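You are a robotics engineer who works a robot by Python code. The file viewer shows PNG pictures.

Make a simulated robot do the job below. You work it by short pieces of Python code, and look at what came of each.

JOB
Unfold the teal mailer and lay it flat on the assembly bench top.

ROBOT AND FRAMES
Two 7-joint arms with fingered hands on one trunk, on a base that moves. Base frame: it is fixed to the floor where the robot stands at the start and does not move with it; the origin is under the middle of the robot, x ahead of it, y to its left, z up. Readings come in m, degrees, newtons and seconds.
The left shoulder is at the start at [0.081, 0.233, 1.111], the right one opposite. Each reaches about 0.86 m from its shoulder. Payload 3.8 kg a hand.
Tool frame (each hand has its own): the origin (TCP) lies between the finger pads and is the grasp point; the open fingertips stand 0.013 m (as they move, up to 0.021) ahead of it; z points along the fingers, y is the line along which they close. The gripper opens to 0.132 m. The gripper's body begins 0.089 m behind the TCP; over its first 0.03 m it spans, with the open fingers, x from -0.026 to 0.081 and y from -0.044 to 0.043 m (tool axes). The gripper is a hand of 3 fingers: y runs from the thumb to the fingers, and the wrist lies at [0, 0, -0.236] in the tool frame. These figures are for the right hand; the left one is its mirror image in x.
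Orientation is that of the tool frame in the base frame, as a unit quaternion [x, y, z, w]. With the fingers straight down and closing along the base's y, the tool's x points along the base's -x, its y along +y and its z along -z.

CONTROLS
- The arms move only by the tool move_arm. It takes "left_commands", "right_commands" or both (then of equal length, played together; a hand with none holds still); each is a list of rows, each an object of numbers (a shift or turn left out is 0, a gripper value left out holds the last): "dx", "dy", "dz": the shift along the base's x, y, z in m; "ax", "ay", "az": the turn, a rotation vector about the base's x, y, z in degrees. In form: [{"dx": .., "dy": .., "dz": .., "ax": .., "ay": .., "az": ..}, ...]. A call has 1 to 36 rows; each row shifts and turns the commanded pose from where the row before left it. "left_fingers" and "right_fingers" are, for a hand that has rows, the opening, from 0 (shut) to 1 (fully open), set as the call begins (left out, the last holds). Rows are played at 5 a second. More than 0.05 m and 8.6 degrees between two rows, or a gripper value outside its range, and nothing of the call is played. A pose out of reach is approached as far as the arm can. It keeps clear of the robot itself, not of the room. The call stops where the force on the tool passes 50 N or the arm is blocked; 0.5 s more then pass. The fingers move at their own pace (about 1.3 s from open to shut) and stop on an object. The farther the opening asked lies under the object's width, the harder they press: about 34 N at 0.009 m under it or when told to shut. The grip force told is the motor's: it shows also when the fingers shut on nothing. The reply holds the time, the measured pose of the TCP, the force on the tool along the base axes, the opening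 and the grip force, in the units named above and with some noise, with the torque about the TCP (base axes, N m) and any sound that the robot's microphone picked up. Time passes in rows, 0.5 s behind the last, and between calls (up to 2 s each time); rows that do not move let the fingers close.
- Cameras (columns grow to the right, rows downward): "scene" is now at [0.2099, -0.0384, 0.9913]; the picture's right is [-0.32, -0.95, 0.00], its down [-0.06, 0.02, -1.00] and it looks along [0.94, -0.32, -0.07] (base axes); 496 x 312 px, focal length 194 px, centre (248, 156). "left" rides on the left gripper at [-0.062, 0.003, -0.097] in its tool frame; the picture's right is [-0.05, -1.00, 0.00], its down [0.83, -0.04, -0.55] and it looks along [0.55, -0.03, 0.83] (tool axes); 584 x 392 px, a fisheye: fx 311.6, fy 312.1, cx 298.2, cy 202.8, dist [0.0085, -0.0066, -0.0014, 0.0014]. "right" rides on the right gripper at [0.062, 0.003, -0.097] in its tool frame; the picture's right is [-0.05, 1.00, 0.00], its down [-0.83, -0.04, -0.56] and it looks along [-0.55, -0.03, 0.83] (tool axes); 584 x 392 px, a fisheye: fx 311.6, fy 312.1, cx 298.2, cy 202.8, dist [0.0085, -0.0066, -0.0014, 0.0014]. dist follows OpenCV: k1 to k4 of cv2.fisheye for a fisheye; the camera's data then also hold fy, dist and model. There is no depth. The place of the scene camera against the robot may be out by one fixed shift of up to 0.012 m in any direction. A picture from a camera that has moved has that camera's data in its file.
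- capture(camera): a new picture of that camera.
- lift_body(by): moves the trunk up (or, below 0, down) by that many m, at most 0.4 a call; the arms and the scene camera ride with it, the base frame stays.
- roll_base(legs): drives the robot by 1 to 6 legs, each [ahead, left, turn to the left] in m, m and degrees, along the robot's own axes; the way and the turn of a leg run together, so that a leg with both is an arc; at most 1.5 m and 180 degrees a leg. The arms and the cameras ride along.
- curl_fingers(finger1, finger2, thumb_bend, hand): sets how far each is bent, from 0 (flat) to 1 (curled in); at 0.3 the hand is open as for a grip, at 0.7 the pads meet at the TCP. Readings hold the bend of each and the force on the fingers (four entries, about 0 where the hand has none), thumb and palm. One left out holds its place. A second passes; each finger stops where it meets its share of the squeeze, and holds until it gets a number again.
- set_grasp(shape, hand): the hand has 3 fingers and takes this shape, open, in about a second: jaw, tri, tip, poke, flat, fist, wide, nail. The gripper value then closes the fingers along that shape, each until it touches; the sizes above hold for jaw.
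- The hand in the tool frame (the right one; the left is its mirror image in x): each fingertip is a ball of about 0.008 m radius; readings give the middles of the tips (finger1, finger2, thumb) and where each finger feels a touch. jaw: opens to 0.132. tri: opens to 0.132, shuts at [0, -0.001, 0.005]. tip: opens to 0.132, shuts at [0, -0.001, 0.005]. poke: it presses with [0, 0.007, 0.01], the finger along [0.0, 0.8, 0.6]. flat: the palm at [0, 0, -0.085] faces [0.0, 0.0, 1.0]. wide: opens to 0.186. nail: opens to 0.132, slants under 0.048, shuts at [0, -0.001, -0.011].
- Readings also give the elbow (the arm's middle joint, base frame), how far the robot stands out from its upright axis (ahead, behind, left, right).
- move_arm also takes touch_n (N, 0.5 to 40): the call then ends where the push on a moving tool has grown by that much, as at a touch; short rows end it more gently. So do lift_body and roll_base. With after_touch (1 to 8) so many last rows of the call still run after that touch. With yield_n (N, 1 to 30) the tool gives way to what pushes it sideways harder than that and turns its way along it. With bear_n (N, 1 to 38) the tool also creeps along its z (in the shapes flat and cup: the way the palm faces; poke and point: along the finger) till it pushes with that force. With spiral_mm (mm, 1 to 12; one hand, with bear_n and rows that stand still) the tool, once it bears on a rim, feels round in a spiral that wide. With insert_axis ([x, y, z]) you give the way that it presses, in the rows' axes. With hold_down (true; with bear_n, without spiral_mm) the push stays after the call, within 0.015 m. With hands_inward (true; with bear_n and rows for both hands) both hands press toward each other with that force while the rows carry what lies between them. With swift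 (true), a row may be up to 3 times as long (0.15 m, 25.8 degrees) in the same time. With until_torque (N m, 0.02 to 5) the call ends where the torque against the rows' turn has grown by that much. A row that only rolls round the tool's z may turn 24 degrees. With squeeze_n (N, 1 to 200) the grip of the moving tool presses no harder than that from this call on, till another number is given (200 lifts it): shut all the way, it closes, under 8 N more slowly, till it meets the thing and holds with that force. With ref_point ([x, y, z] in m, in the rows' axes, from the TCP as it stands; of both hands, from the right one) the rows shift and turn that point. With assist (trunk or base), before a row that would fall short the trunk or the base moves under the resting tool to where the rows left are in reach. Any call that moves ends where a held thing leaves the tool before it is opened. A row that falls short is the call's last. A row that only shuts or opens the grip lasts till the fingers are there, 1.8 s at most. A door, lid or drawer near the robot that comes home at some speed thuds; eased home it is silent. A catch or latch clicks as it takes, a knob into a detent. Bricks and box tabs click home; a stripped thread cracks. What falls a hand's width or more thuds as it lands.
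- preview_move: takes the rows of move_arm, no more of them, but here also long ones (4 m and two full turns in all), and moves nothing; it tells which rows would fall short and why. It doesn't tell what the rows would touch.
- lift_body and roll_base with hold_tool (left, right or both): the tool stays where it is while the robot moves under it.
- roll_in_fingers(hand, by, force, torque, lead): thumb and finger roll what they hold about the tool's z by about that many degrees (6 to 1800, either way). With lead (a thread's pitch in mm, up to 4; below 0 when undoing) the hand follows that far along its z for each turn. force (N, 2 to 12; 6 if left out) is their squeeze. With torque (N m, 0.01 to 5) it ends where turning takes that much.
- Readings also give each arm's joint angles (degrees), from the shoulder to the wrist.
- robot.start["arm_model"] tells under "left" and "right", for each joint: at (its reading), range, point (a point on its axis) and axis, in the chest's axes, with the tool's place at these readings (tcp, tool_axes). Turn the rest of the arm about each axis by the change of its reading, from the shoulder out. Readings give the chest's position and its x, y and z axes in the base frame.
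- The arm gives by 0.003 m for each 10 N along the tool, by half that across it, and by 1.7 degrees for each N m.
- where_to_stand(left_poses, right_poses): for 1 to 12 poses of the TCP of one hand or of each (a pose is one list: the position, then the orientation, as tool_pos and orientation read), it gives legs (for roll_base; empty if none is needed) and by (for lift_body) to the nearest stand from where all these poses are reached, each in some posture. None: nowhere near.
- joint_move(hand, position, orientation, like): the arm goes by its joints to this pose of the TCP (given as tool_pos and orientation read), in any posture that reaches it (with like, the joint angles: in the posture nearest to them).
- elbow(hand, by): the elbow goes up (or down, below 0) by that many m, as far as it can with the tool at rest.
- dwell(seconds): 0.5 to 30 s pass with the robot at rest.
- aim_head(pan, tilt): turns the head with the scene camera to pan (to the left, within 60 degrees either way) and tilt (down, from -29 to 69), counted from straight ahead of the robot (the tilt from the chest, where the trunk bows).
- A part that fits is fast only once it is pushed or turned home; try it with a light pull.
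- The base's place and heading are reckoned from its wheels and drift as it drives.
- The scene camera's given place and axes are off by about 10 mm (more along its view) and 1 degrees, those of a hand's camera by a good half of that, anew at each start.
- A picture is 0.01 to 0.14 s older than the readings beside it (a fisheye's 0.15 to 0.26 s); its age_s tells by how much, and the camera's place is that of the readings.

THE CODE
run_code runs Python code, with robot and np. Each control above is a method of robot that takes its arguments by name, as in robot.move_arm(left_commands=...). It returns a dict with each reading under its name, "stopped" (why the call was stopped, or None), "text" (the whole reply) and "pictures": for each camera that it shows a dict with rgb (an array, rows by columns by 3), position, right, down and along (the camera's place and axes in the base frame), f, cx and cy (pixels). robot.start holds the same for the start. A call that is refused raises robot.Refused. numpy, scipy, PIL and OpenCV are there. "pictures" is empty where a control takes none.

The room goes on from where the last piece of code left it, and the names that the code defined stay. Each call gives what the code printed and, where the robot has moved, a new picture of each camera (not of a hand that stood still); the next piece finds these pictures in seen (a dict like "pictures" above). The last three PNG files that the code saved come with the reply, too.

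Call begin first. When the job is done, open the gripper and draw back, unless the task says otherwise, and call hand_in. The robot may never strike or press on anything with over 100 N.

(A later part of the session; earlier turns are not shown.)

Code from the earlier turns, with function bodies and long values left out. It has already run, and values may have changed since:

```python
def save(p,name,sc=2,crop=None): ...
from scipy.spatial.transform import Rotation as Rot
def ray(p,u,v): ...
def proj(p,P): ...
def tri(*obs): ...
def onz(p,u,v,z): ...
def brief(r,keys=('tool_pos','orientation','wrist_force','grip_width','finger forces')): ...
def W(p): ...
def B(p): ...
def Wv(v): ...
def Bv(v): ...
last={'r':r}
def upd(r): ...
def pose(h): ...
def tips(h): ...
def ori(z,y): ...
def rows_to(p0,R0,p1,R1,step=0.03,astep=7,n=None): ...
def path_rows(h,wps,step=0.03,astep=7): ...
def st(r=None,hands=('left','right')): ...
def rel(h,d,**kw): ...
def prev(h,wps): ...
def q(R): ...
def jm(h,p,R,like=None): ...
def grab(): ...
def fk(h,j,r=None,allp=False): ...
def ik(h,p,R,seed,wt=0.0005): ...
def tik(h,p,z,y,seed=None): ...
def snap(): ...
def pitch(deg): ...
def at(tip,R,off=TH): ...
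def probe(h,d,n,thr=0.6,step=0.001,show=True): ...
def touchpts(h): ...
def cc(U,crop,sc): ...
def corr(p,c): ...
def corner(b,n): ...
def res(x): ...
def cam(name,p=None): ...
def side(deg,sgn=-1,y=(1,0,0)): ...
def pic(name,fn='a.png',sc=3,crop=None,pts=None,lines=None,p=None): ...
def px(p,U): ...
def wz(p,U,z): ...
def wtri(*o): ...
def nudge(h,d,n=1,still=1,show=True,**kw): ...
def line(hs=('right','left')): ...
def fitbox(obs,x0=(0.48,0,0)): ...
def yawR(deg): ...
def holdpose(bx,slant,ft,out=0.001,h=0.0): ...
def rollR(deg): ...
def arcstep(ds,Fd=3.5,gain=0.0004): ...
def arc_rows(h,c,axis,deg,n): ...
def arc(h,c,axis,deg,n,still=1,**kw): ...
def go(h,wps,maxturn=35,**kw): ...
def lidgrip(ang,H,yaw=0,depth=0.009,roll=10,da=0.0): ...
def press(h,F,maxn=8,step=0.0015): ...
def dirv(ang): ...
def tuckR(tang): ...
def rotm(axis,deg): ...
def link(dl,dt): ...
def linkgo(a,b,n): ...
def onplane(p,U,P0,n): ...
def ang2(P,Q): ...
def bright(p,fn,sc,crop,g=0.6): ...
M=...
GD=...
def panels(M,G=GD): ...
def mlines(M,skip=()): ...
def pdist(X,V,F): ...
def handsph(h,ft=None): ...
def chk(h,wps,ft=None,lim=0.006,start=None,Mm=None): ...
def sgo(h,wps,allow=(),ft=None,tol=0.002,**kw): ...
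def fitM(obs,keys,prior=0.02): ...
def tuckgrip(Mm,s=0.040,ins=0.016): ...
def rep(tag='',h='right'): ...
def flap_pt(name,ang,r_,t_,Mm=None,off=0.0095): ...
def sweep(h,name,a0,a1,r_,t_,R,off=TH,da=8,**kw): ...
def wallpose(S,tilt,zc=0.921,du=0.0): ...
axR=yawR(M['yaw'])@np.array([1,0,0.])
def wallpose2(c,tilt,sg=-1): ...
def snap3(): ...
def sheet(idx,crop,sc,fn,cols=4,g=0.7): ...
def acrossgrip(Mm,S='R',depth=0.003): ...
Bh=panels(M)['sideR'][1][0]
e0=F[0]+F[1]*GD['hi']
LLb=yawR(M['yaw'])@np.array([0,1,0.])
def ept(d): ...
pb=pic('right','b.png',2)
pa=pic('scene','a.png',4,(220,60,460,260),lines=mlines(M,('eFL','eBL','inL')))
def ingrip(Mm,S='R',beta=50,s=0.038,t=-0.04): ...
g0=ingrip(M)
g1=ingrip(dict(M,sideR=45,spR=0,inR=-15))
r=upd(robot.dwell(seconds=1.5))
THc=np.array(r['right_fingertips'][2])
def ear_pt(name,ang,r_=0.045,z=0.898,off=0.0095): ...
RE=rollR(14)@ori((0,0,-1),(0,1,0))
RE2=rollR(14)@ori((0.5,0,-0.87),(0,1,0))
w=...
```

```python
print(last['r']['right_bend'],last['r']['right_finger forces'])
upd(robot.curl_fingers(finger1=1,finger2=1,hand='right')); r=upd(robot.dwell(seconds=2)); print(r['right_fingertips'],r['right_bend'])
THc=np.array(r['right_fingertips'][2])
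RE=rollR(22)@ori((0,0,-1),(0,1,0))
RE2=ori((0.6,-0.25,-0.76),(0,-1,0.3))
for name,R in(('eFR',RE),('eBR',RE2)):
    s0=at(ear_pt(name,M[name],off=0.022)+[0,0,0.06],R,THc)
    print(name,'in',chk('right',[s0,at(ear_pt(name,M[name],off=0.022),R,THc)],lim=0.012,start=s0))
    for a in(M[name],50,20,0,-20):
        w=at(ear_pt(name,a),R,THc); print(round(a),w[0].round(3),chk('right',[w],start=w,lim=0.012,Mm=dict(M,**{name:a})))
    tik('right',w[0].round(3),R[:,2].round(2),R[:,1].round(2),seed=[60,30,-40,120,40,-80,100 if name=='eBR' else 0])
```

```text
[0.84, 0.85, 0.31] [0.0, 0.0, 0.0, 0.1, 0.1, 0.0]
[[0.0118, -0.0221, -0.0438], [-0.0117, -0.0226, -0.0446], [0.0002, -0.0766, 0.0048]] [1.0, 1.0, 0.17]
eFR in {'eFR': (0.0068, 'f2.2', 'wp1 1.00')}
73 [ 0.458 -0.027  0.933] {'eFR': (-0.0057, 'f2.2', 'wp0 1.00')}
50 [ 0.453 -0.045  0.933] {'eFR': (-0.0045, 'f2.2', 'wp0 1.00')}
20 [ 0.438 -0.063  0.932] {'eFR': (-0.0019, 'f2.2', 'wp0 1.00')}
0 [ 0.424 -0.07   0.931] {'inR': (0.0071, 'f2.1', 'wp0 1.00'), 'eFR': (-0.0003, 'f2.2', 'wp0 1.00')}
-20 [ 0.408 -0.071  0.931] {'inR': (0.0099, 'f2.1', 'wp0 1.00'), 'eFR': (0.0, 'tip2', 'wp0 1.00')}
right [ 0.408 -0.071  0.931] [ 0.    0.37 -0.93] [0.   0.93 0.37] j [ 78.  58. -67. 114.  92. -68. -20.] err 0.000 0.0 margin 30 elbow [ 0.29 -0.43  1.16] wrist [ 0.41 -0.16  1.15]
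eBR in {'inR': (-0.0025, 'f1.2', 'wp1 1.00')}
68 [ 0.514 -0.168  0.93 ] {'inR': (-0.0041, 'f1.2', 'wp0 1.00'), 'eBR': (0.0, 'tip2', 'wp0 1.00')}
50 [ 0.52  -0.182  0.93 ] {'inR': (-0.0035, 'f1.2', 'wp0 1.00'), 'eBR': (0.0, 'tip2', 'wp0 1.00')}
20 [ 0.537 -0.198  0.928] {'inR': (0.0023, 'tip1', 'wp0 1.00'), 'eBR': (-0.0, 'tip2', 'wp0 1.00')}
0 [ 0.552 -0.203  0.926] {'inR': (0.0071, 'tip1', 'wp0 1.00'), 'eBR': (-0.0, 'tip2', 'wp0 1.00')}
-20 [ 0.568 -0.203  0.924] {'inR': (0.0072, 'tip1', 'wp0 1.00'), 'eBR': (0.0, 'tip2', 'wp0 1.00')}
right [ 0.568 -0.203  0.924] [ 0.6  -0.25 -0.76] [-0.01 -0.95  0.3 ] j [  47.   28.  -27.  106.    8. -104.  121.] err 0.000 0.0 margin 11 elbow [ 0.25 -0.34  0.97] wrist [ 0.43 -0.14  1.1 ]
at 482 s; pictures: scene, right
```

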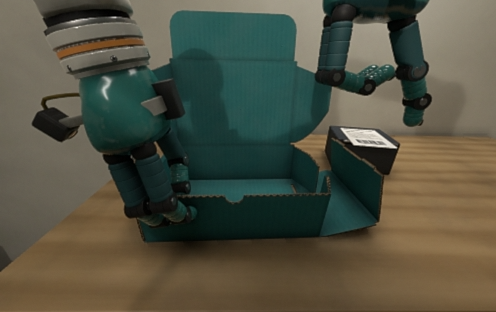

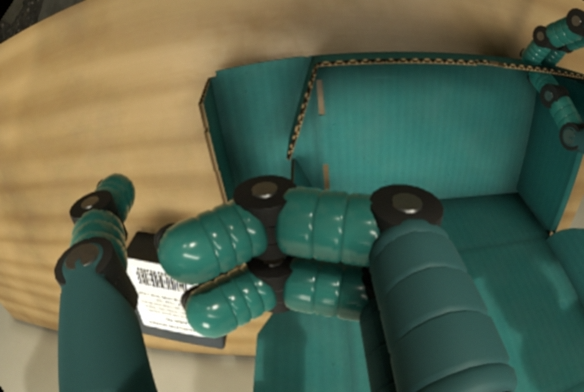

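```python
RE=rollR(16)@ori((0,0,-1),(0,1,0))
p0=ear_pt('eFR',M['eFR'],off=0.022)
sgo('right',[at(p0+[0,0,0.06],RE,THc),at(p0,RE,THc)],step=0.012)
def earsweep(h,name,a0,a1,R,off,da=10,**kw):
    n=int(np.ceil(abs(a1-a0)/da)); return go(h,[at(ear_pt(name,a,**kw),R,off) for a in np.linspace(a0,a1,n+1)],step=0.008,quiet=True)
for a0,a1 in[(75,45),(45,15),(15,-20)]:
    r=earsweep('right','eFR',a0,a1,RE,THc); rep(a1)
    if r['right_finger forces'][4]>5: break
pb0=pic('right','a.png',2,lines=mlines(dict(M,eFR=-20),('eFL','eBL','inL')))
earsweep('right','eFR',a1,20,RE,THc)
pb=pic('right','b.png',2,lines=mlines(dict(M,eFR=0),('eFL','eBL','inL')))
```

```text
stopped: None t 485.1
  right p [ 0.4603 -0.0129  0.9259] z [ 0.    0.28 -0.96] y [-0.    0.96  0.28] F [-0.9  0.1 -1. ] w 0.058 ff [0.0, 0.0, 0.0, 0.1, 0.1, 0.0]
  !! left_touch: [[-0.0125, 0.0022, 0.0057], [0.0113, 0.0016, 0.0051], [0.0003, -0.0025, 0.0031]]
  !! right joints allow a turn about the tool's z of: [190.0, -150.0]
45 F [0.5 0.7 0.4] M [-0.01 -0.    0.05] ff [0.1 0.1 1.3] w 0.0588 other [ 0.2 -0.8  2.1]   
15 F [0.5 0.8 0.4] M [ 0.05 -0.01  0.02] ff [0.  0.1 0.8] w 0.0596 other [0.5 1.2 2.1]   
-20 F [0.2 1.1 0.2] M [-0.02  0.01  0.03] ff [0.1 0.1 0.6] w 0.0618 other [-1.  -0.2  1.7]
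at 493 s; pictures: scene, right, a.png, b.png
```

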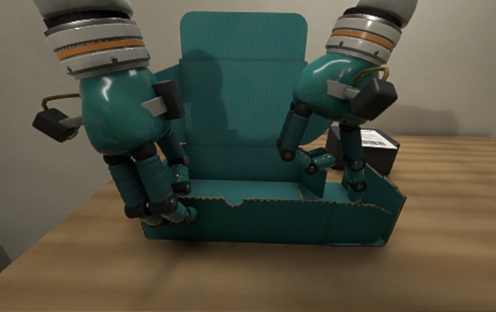

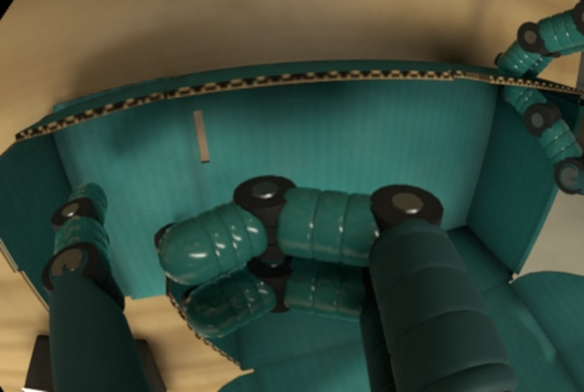

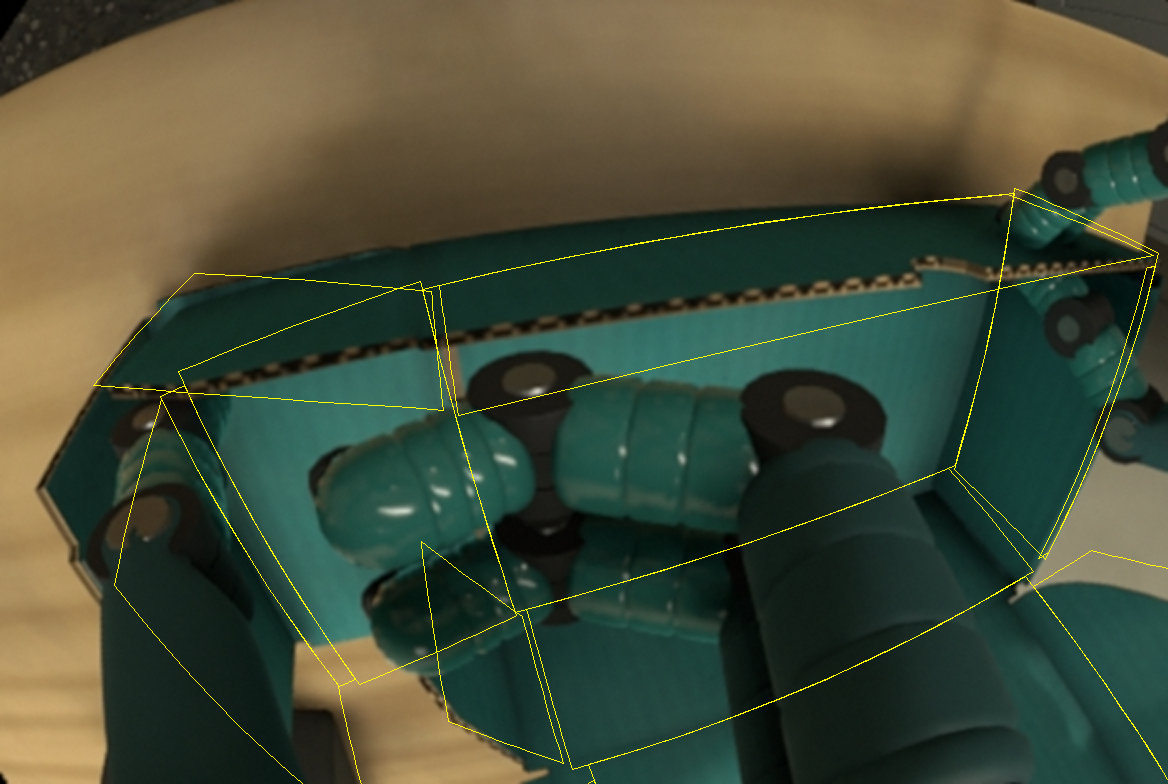

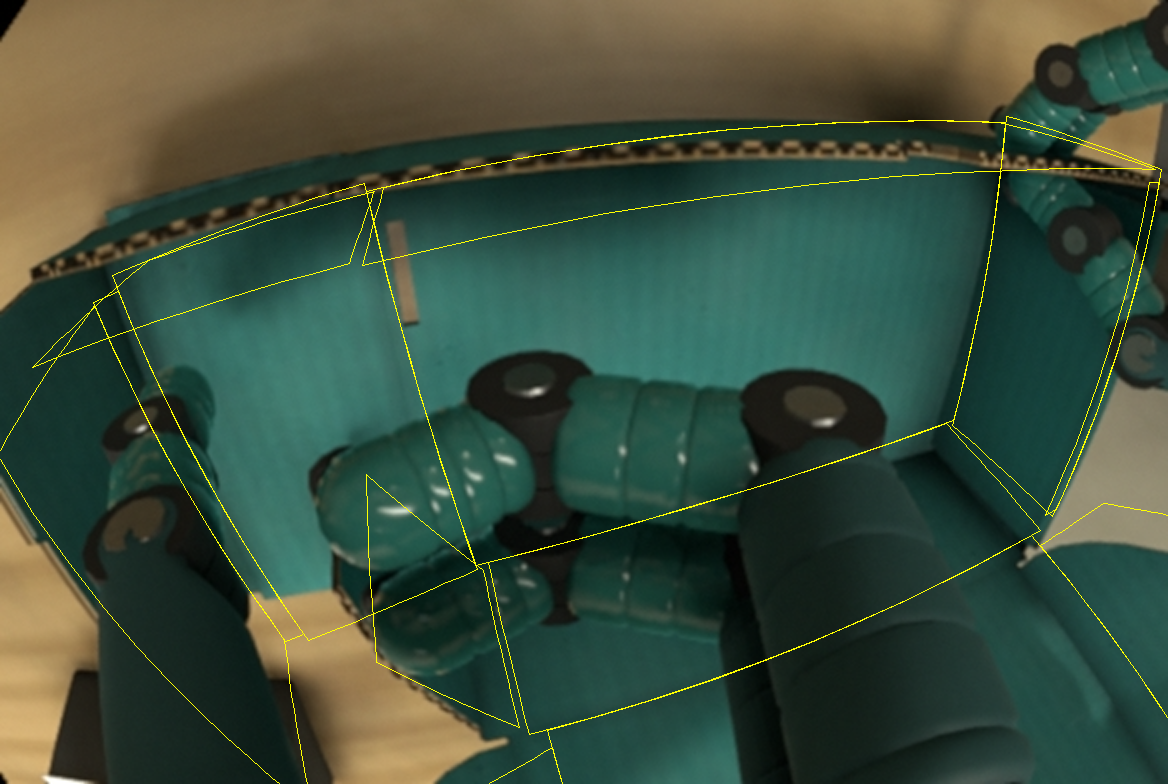

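```python
def pressF(h,F,maxn=10):
    for i in range(maxn):
        r=upd(robot.dwell(seconds=0.6))
        f=Wv(r[h+'_wrist_force'])[2]
        if f>F: break
        nudge(h,(0,0,-min(0.002,max(0.0006,(F+1-f)*0.0003))),still=1,show=False)
    print(h,'press',round(f,1),touchpts(h))
pressF('left',10)
pa=pic('scene','a.png',4,(130,0,430,270)); pb=pic('right','b.png',2)
```

```text
left press 11.0 [[0.4005, 0.0901, 0.8999], [0.3987, 0.0676, 0.9052], [0.4021, 0.0788, 0.9037]]
at 498 s; pictures: scene, a.png, b.png
```

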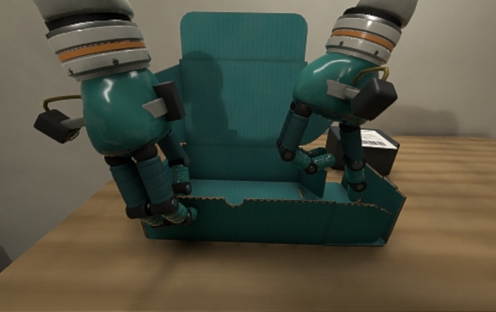

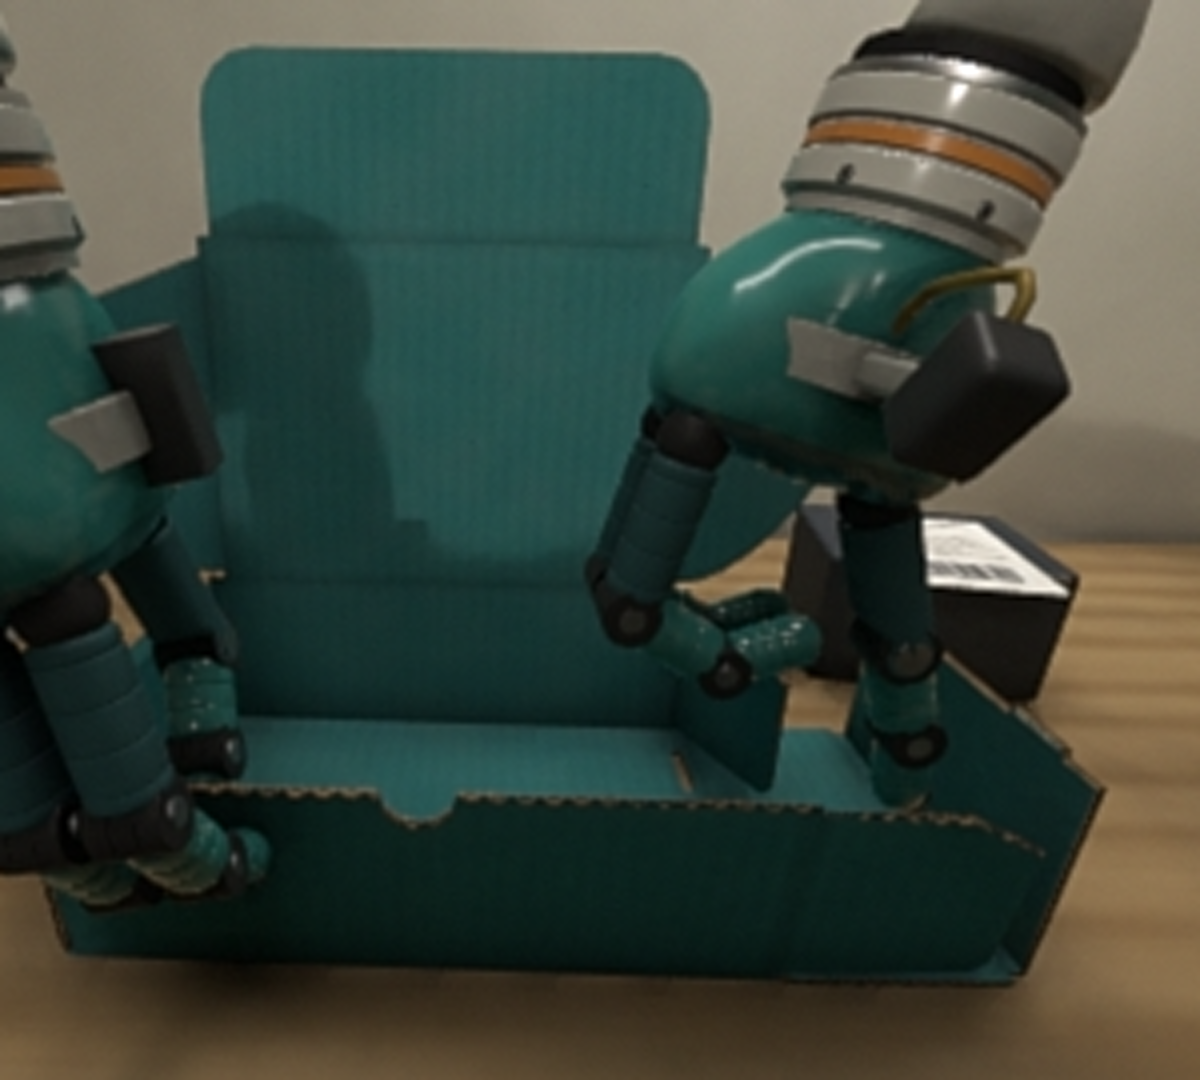

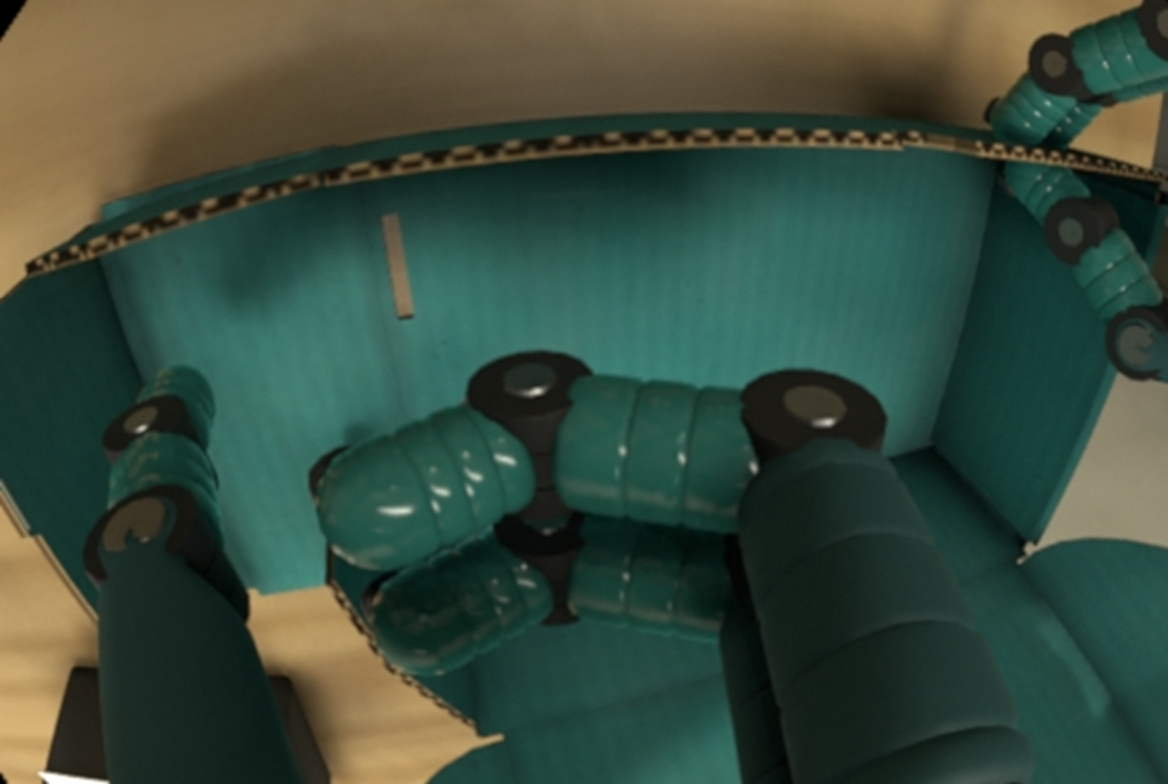

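```python
M.update(yaw=-1.5,eFR=3,sideR=4,a=0.472,l=0.016)
fitM([(pa,'sideR',0,(775,977)),(pa,'sideR',1,(1017,981)),(pa,'sideL',1,(70,953))[:2]+(3,(70,953)),(pa,'lid',1,(709,249)),(pa,'lid',2,(198,239)),(pa,'inR',1,(1102,790)),(pa,'front',(1,2),(600,800)),(pa,'front',(1,2),(300,792)),
(pb,'front',2,(322,180)),(pb,'front',(1,2),(800,135)),(pb,'eFR',(0,1),(100,243)),(pb,'sideR',1,(103,204)),(pb,'sideR',2,(258,593))],['a','l','yaw','sideR','eFR','front','lid','inR'],prior=0.1)
r=earsweep('right','eFR',20,-17,RE,THc); rep()
pb0=pic('right','a.png',2,lines=mlines(dict(M,eFR=-17),('eFL','eBL','inL')))
earsweep('right','eFR',-17,20,RE,THc)
pb=pic('right','b.png',2,lines=mlines(dict(M,eFR=0),('eFL','eBL','inL')))
```

```text
{'a': 0.4759, 'l': 0.0141, 'yaw': -0.9875, 'sideR': 1.6791, 'eFR': 1.9679, 'front': 84.9071, 'lid': 1.7635, 'inR': 87.3237} res [ 3.2  0.6 -0.4 -0.1  2.2  1.8  1.1  0.4  0.4  0.8  0.  -1.2 -0.  -0.2
  1.6 -0.6  0.5  0.  -0.5  1.3  0.4 -1.8]
 F [ 0.9 -0.1 -1.1] M [-0.01  0.01  0.01] ff [0.  0.1 0.2] w 0.0646 other [-1.4  2.4  9.7]
at 501 s; pictures: scene, right, a.png, b.png
```

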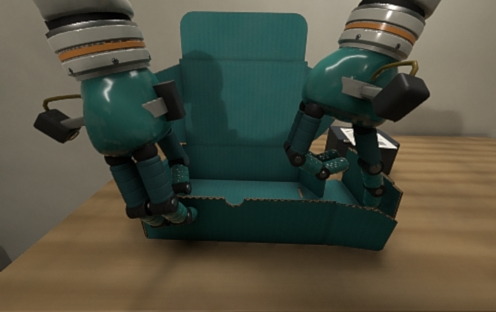

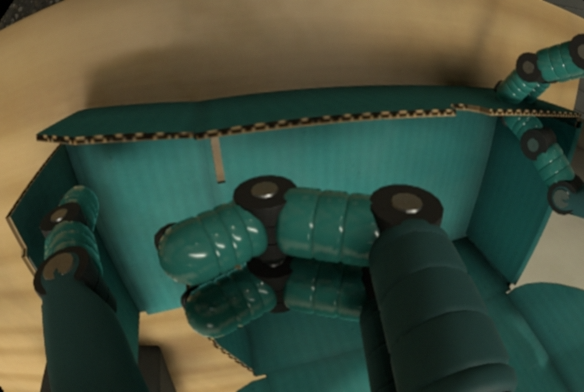

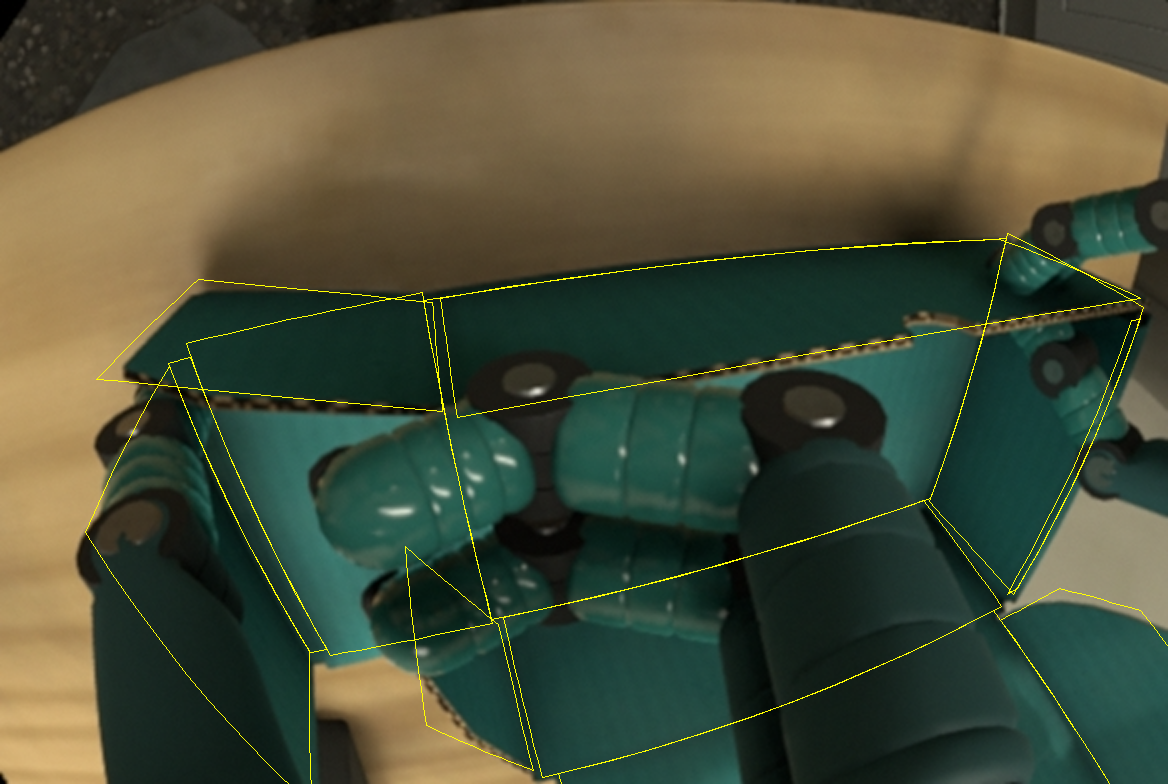

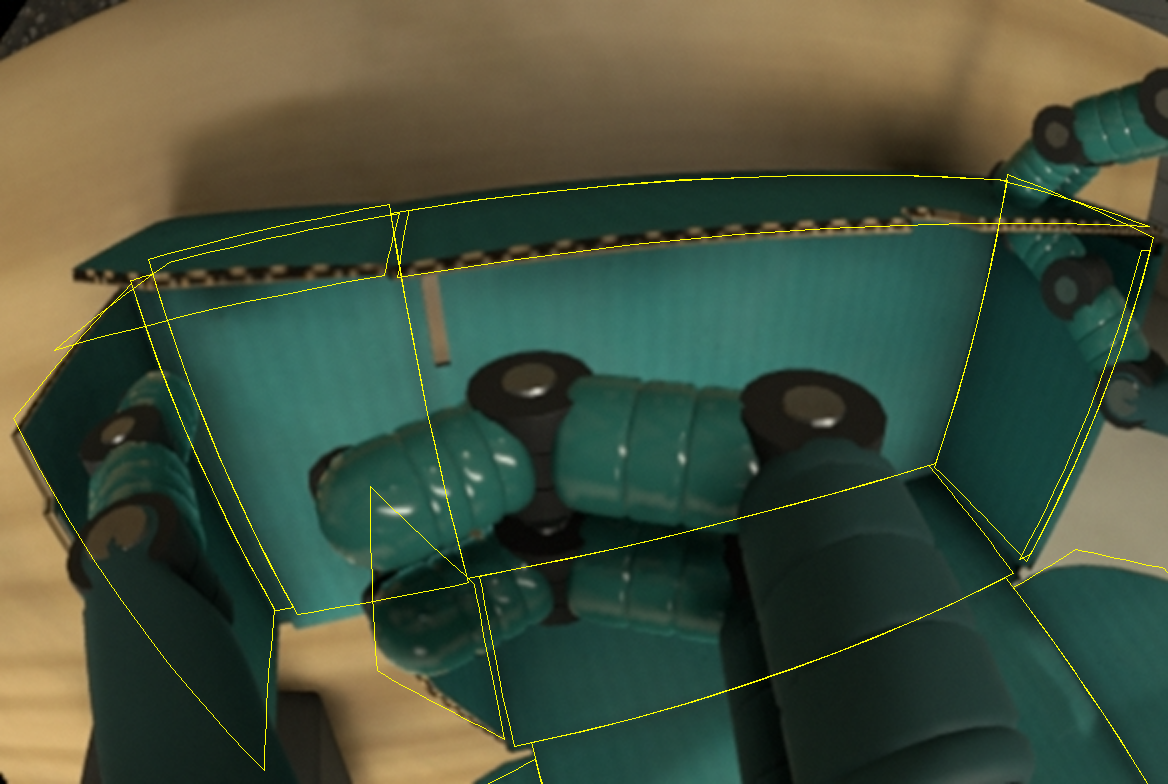

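```python
rel('right',(0.005,0.01,0.06),step=0.012,quiet=True)
r=upd(robot.curl_fingers(thumb_bend=0.35,hand='right')); r=upd(robot.dwell(seconds=1.5)); THc=np.array(r['right_fingertips'][2]); print(r['right_fingertips'],r['right_bend'])
M.update(eFR=-10,sideR=8)
def score(h,name,R,off,angs,ptf):
    worst=(9,)
    for a in angs:
        w=at(ptf(name,a),R,off); c=chk(h,[w],start=w,lim=0.03,Mm=dict(M,**{name:a}))
        for k,v in c.items():
            d=v[0]+(0.012 if k==name else 0)
            if d<worst[0]: worst=(round(d,4),k,v[1],a)
    return worst
res_=[]
for yw in(0,20,40):
  for pt_ in(25,35,45):
    for rl in(10,20,30):
        R=Rot.from_euler('y',-pt_,degrees=True).as_matrix()@yawR(yw)@rollR(rl)@ori((0,0,-1),(0,1,0))
        res_.append((score('right','eBR',R,THc,(70,40,10,-18),ear_pt),yw,pt_,rl))
for x_ in sorted(res_,reverse=True)[:6]: print(x_)
```

```text
[[0.0118, -0.0221, -0.0438], [-0.0117, -0.0226, -0.0446], [0.0, -0.0823, -0.0004]] [1.0, 1.0, 0.19]
((0.012, 'eBR', 'tip2', 70), 40, 25, 20)
((0.012, 'eBR', 'tip2', 70), 20, 35, 20)
((0.012, 'eBR', 'tip2', 70), 20, 25, 10)
((0.012, 'eBR', 'tip2', 70), 0, 35, 20)
((0.012, 'eBR', 'f2.2', 70), 20, 25, 20)
((0.0098, 'inR', 'f2.1', -18), 40, 35, 30)
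at 505 s; pictures: scene, right
```

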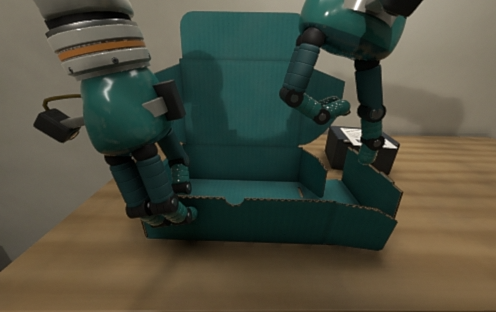

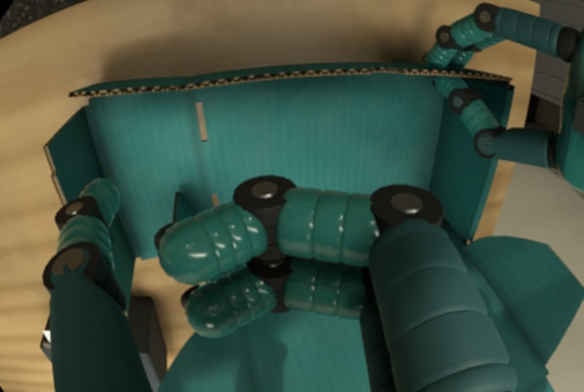

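```python
r=upd(robot.dwell(seconds=0.5)); THc=np.array(r['right_fingertips'][2]); print(THc,Wv(r['left_wrist_force']))
RE2=Rot.from_euler('y',-30,degrees=True).as_matrix()@yawR(20)@rollR(18)@ori((0,0,-1),(0,1,0))
p0=ear_pt('eBR',M['eBR'],off=0.022)
sgo('right',[at(p0+[-0.03,0,0.06],RE2,THc),at(p0,RE2,THc)],step=0.012,maxturn=45)
THc=np.array(last['r']['right_fingertips'][2]); print(THc)
for a0,a1 in[(70,45),(45,15),(15,-16)]:
    r=earsweep('right','eBR',a0,a1,RE2,THc); rep(a1)
    if r['right_finger forces'][4]>5: break
pb0=pic('right','a.png',2,lines=mlines(dict(M,eBR=-16),('eFL','eBL','inL')))
earsweep('right','eBR',a1,25,RE2,THc)
pb=pic('right','b.png',2,lines=mlines(dict(M,eBR=0),('eFL','eBL','inL')))
```

```text
[ 0.     -0.0823 -0.0004] [-0.7973  1.8773 10.8   ]
stopped: None t 508.5
  right p [ 0.466  -0.0202  0.9113] z [ 0.38  0.3  -0.88] y [-0.44  0.89  0.11] F [0.8 0.3 0.7] w 0.0606 ff [0.0, 0.0, 0.0, 0.1, 0.1, 0.0]
  !! left_touch: [[-0.0111, 0.0013, 0.0047], [0.0119, 0.0017, 0.0045], [0.0004, -0.0023, 0.0028]]
  !! right joints allow a turn about the tool's z of: [260.0, -240.0]
[ 0.     -0.0823 -0.0004]
45 F [-0.2  0.6  0.3] M [ 0.04  0.03 -0.03] ff [0.  0.  0.8] w 0.0636 other [-1.5  2.3 10.2]   
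15 F [-1.   0.9  0. ] M [ 0.02 -0.01 -0.02] ff [0.  0.  0.6] w 0.0659 other [-0.1  2.4  9.4]   
-16 F [-0.4 -0.2 -0.4] M [-0.01  0.02 -0.06] ff [0.  0.  0.2] w 0.0687 other [-0.7  1.7  8.4]
at 515 s; pictures: scene, right, a.png, b.png
```

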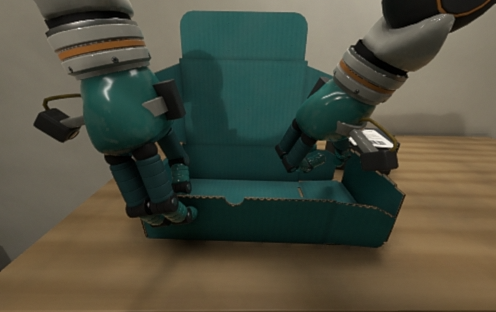

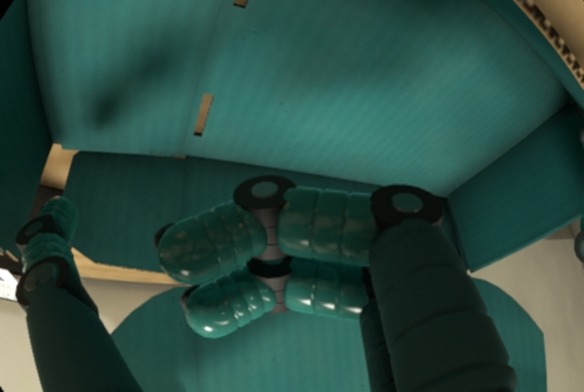

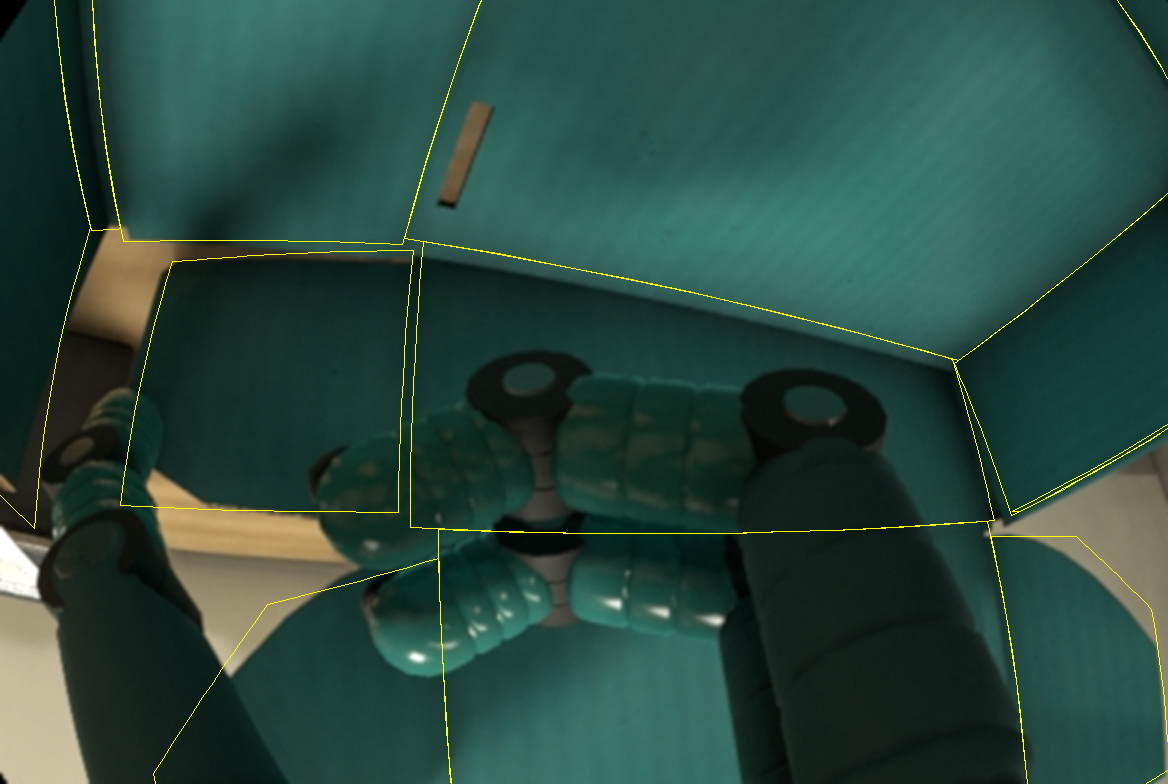

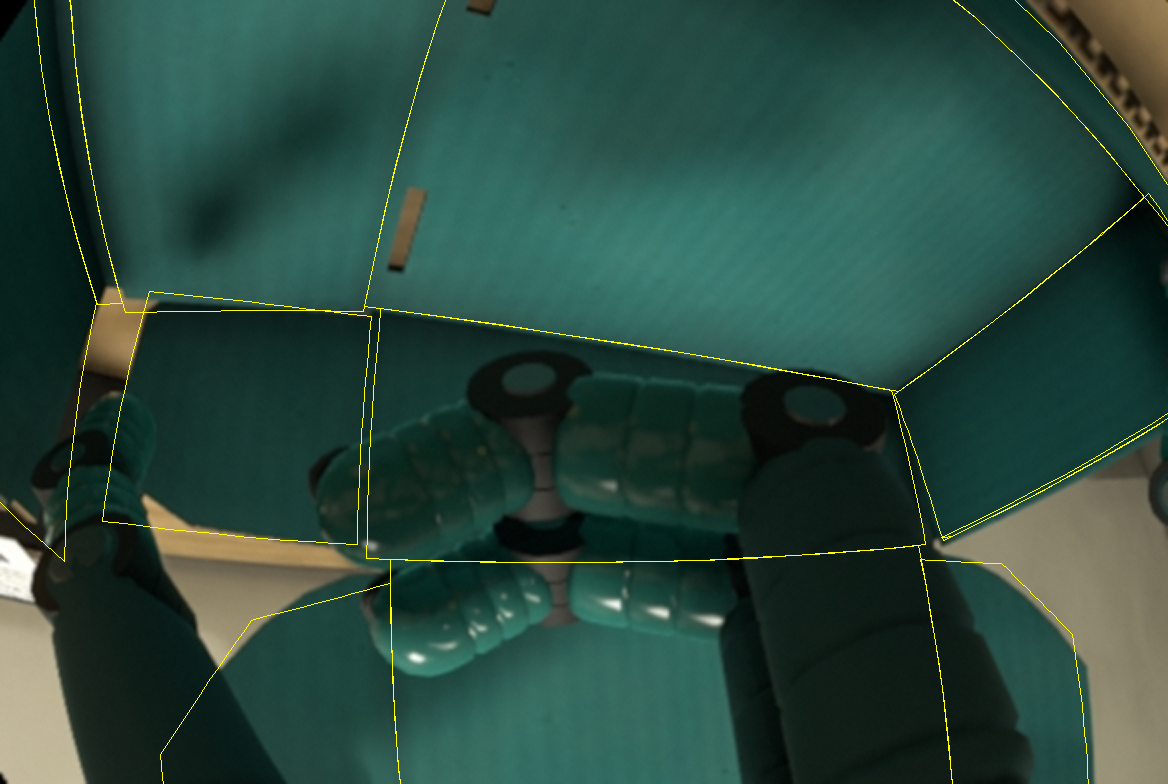

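```python
M.update(eBR=-5)
p,R=pose('right')
sgo('right',[(p+[-0.02,0,0.05],None),((0.46,-0.08,1.01),rollR(10)@ori((0,0,-1),(0,1,0)))],step=0.015,maxturn=45,quiet=True)
upd(robot.set_grasp(shape='jaw',hand='right'))
r=upd(robot.move_arm(right_commands=[{}]*10,right_fingers=0.55,squeeze_n=30)); print(r['right_fingertips'])
ftR=np.array(r['right_fingertips'])
def floorpose(ft,c,tilt,i,ysign=-1):
    R=rollR(tilt)@ori((0,0,-1),(ysign,0,0)); v=(ft[i]-ft[2]);v/=np.linalg.norm(v)
    R=R@Rot.align_vectors([[0,1,0]],[v])[0].as_matrix()
    return np.array(c)-R@((ft[i]+ft[2])/2),R
p,R=floorpose(ftR,(0.476,-0.055,0.872),15,0); print(p+ftR@R.T)
sgo('right',[(p+[0,-0.02,0.12],R),(p,R)],maxturn=110,step=0.02)
r=probe('right',(0,0,-1),14,thr=1.0); pressF('right',11)
```

```text
near {'inR': (0.0058, 'tip2', 'wp0 0.50')}
[[0.0118, 0.0443, 0.005], [-0.0117, 0.0429, 0.0044], [0.0003, -0.0448, 0.0042]]
[[ 0.4311 -0.055   0.872 ]
 [ 0.4355 -0.0328  0.8785]
 [ 0.5209 -0.055   0.872 ]]
stopped: None t 526.1
  right p [ 0.4763 -0.0516  0.8768] z [-0.    0.26 -0.97] y [-0.99  0.13  0.04] F [0.6 0.2 0.6] w 0.0729 ff [0.0, 0.1, 0.0, 0.1, 0.1, 0.0]
  !! left_touch: [[-0.0114, 0.0005, 0.0044], [0.0118, 0.002, 0.0054], [-0.0004, -0.0025, 0.0027]]
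  !! right joints allow a turn about the tool's z of: [280.0, -60.0]
probe 8 tips [[0.4312, -0.0564, 0.8636], [0.4357, -0.0343, 0.8701], [0.521, -0.0571, 0.864]]
stopped: None t 529.9
  right p [ 0.4767 -0.0521  0.8698] z [-0.    0.26 -0.97] y [-0.99  0.13  0.04] F [ 0.6 -0.1  3.5] w 0.0729 ff [2.6, 0.1, 0.0, 0.0, 1.4, 0.1]
  !! left_touch: [[-0.011, 0.0014, 0.0048], [0.0116, 0.0019, 0.0048], [0.0, -0.0014, 0.0027]]
  !! right_touch: [[0.0159, 0.0464, 0.0138], -, [0.0045, -0.0509, 0.0143]]
  !! right joints allow a turn about the tool's z of: [280.0, -60.0]
right press 12.0 [[0.4288, -0.0576, 0.8542], None, [0.5252, -0.0589, 0.8535]]
at 534 s; pictures: scene, right
```

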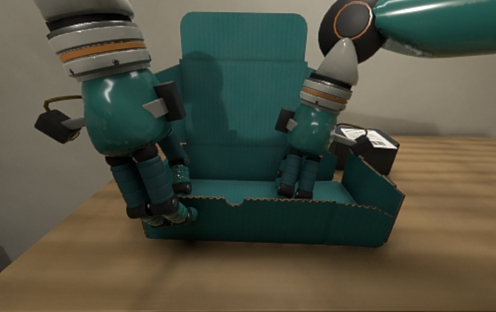

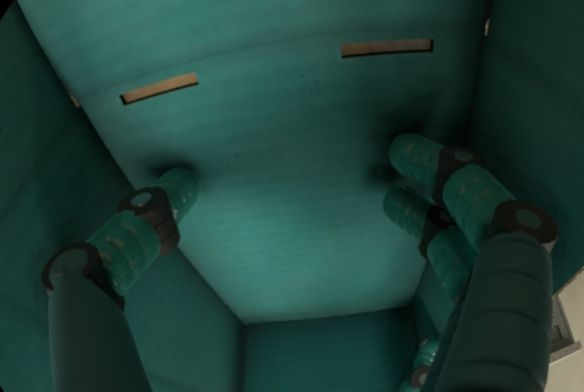

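```python
nudge('left',(0,0,0.0025),show=False)
r=upd(robot.move_arm(left_commands=[{}]*5,left_fingers=0.25))
rel('left',(0,0,0.06),step=0.012,quiet=True)
sgo('left',[((0.42,0.13,1.02),ori((0.1,-0.1,-1),(-0.7,0.7,0))),((0.44,0.16,1.03),ori((0.1,0,-1),(0,1,0)))],maxturn=60,step=0.02)
pa=pic('scene','a.png',4,(90,0,390,270),lines=mlines(M,('eFL','eBL','inL')))
pc=pic('left','c.png',2,lines=mlines(M,('eFL','eBL','inL')))
```

```text
stopped: None t 542.8
  left p [0.4408 0.1601 1.032 ] z [ 0.1 -0.  -1. ] y [0. 1. 0.] F [-0.6  0.6  1.2] w 0.0344 ff [0.0, 0.1, 0.0, 0.1, 0.0, 0.1]
  !! right_touch: [[0.0169, 0.0446, 0.0139], -, [0.005, -0.0473, 0.0129]]
  !! left joints allow a turn about the tool's z of: [150.0, -190.0]
at 543 s; pictures: scene, right, left, a.png, c.png
```

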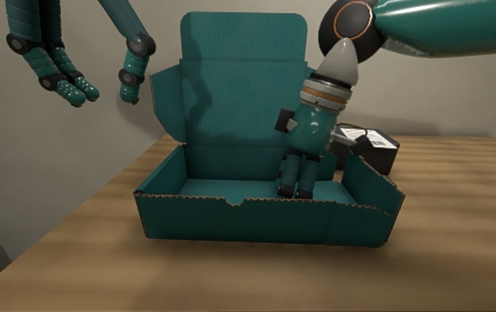

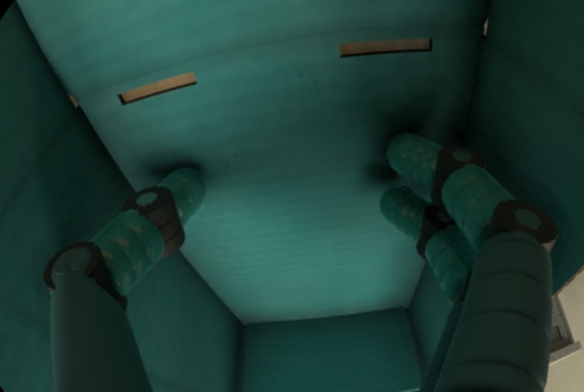

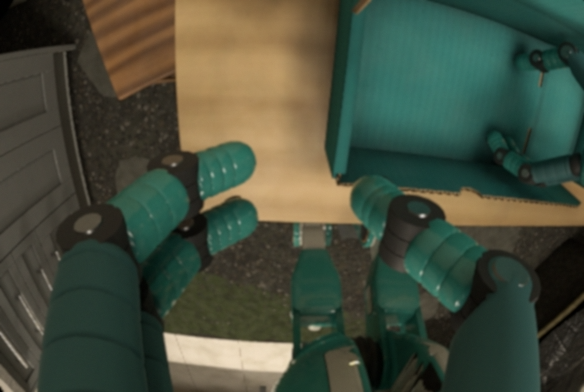

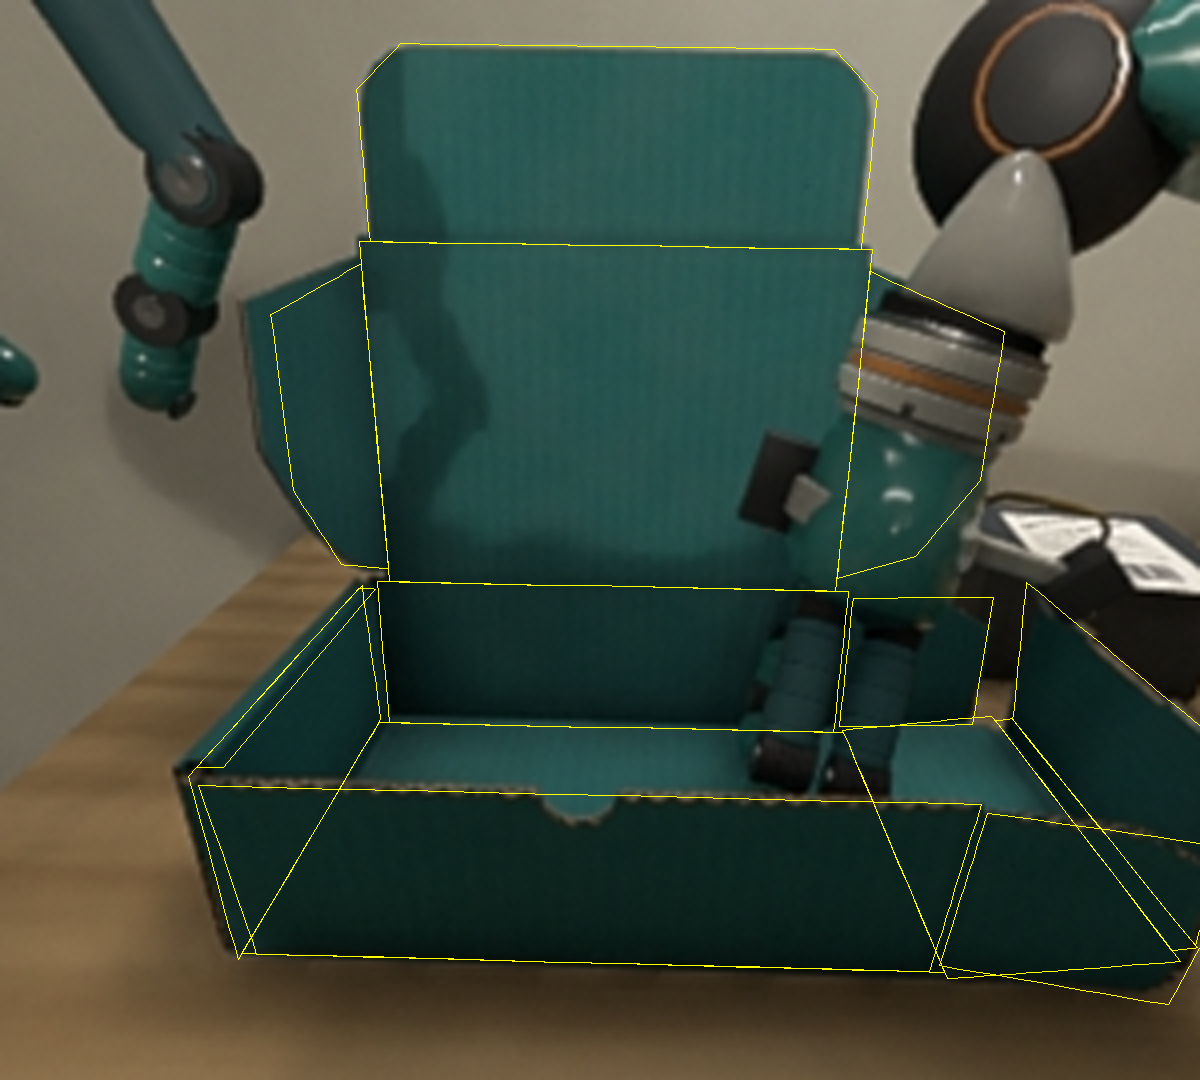

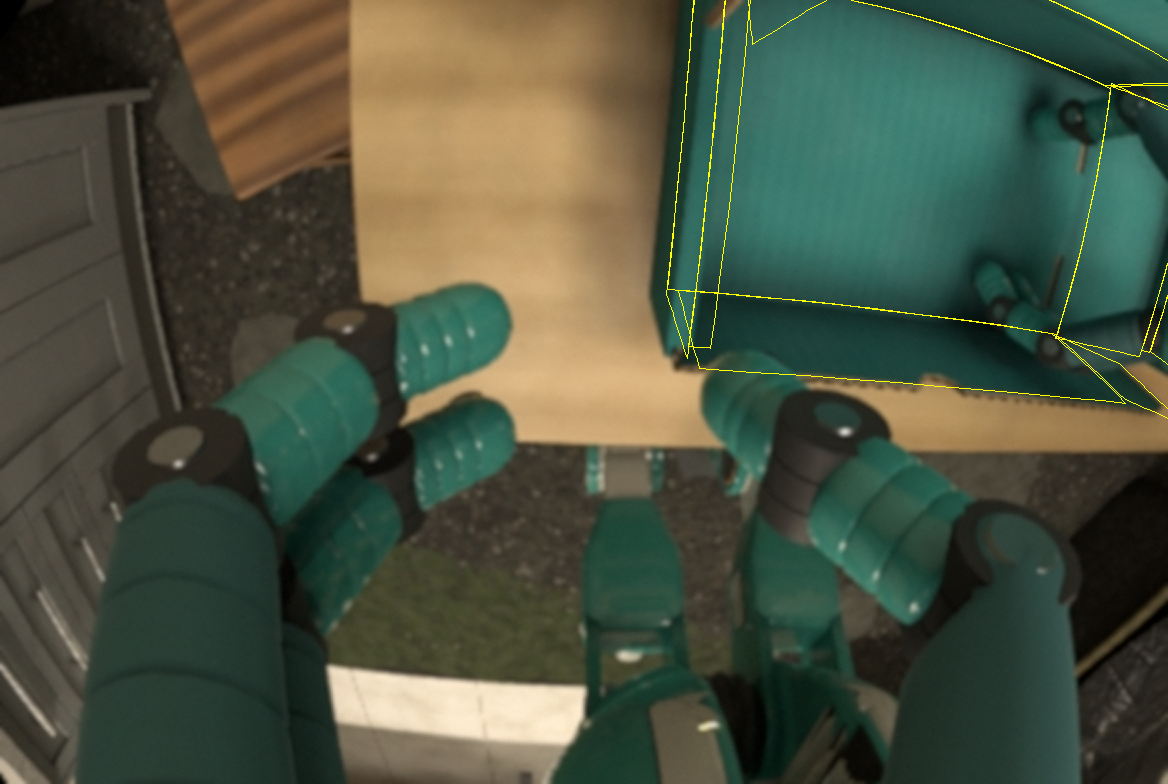

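```python
GD['v']=0.1168; M['l']+=0.0015; M['dustL']=66; GD['dust']=0.061
RDL=ori((0.8,-0.1,-0.6),(0,1,0))
print(panels(M)['dustL'][0].round(3),flap_pt('dustL',66,0.045,0.014))
jaw=[[-0.012,0.074,0.005],[0.012,0.074,0.005],[0,-0.075,0.004]]
w=[((0.43,0.17,1.02),RDL),at((0.47,0.105,1.0),RDL),at(flap_pt('dustL',66,0.045,0.014,off=0.022),RDL)]
prev('left',w+[at(flap_pt('dustL',-24,0.045,0.014),RDL)])
sgo('left',w,ft=jaw,fingers=1.0,maxturn=60,step=0.02)
for a0,a1 in[(70,35),(35,5),(5,-22)]:
    r=sweep('left','dustL',a0,a1,0.045,0.014,RDL); rep(a1,'left')
sweep('left','dustL',-22,25,0.045,0.014,RDL)
pa=pic('scene','a.png',4,(90,0,390,270),lines=mlines(dict(M,dustL=0),('eFL','eBL','inL')))
pc=pic('left','c.png',2,lines=mlines(dict(M,dustL=0),('eFL','eBL','inL')))
```

```text
[[0.571 0.118 1.059]
 [0.514 0.144 1.042]
 [0.508 0.144 0.981]
 [0.528 0.133 0.944]
 [0.559 0.119 0.93 ]] [0.519  0.129  0.9855]
left hand would fall short: row 1 (row 1: joint 4 at its end (1 is at the shoulder); short by 0.003 m and 9.0 degrees; another posture of the arm reaches the last pose; with assist the robot looks for a place from which the rows are in reach)
left fingertips at the last pose, as now bent (base frame): [[0.835, -0.076, 0.983], [0.821, -0.075, 0.964], [0.813, -0.124, 0.977]]
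stopped: None t 544.7
  left p [0.4316 0.1698 1.0214] z [ 0.7  -0.09 -0.71] y [ 0.06  1.   -0.06] F [-0.6  0.4 -0.4] w 0.1311 ff [0.0, 0.0, 0.1, 0.0, 0.0, 0.0]
  !! left hand out of reach, approached as far as the arm can: row 7 (row 7: joint 4 at its end (1 is at the shoulder); short by 0.002 m and 6.0 degrees)
  !! right_touch: [[0.0157, 0.0457, 0.0137], -, [0.0053, -0.0468, 0.0137]]
  !! left joints allow a turn about the tool's z of: [160.0, -210.0]
35 F [ 0.1 -1.5 -0.4] M [-0.    0.01 -0.04] ff [0.  0.  0.9] w 0.1316 other [-1.9 -0.7 10.6]   
5 F [-1.  -0.9  0.2] M [-0.02  0.04 -0.04] ff [0.  0.1 0.9] w 0.1305 other [-1.7 -0.1 10.5]   
-22 F [-0.8 -0.2 -0.1] M [-0.03 -0.01 -0.05] ff [0.  0.  0.9] w 0.1317 other [-1.5 -1.  11.3]
at 553 s; pictures: scene, left, a.png, c.png
```

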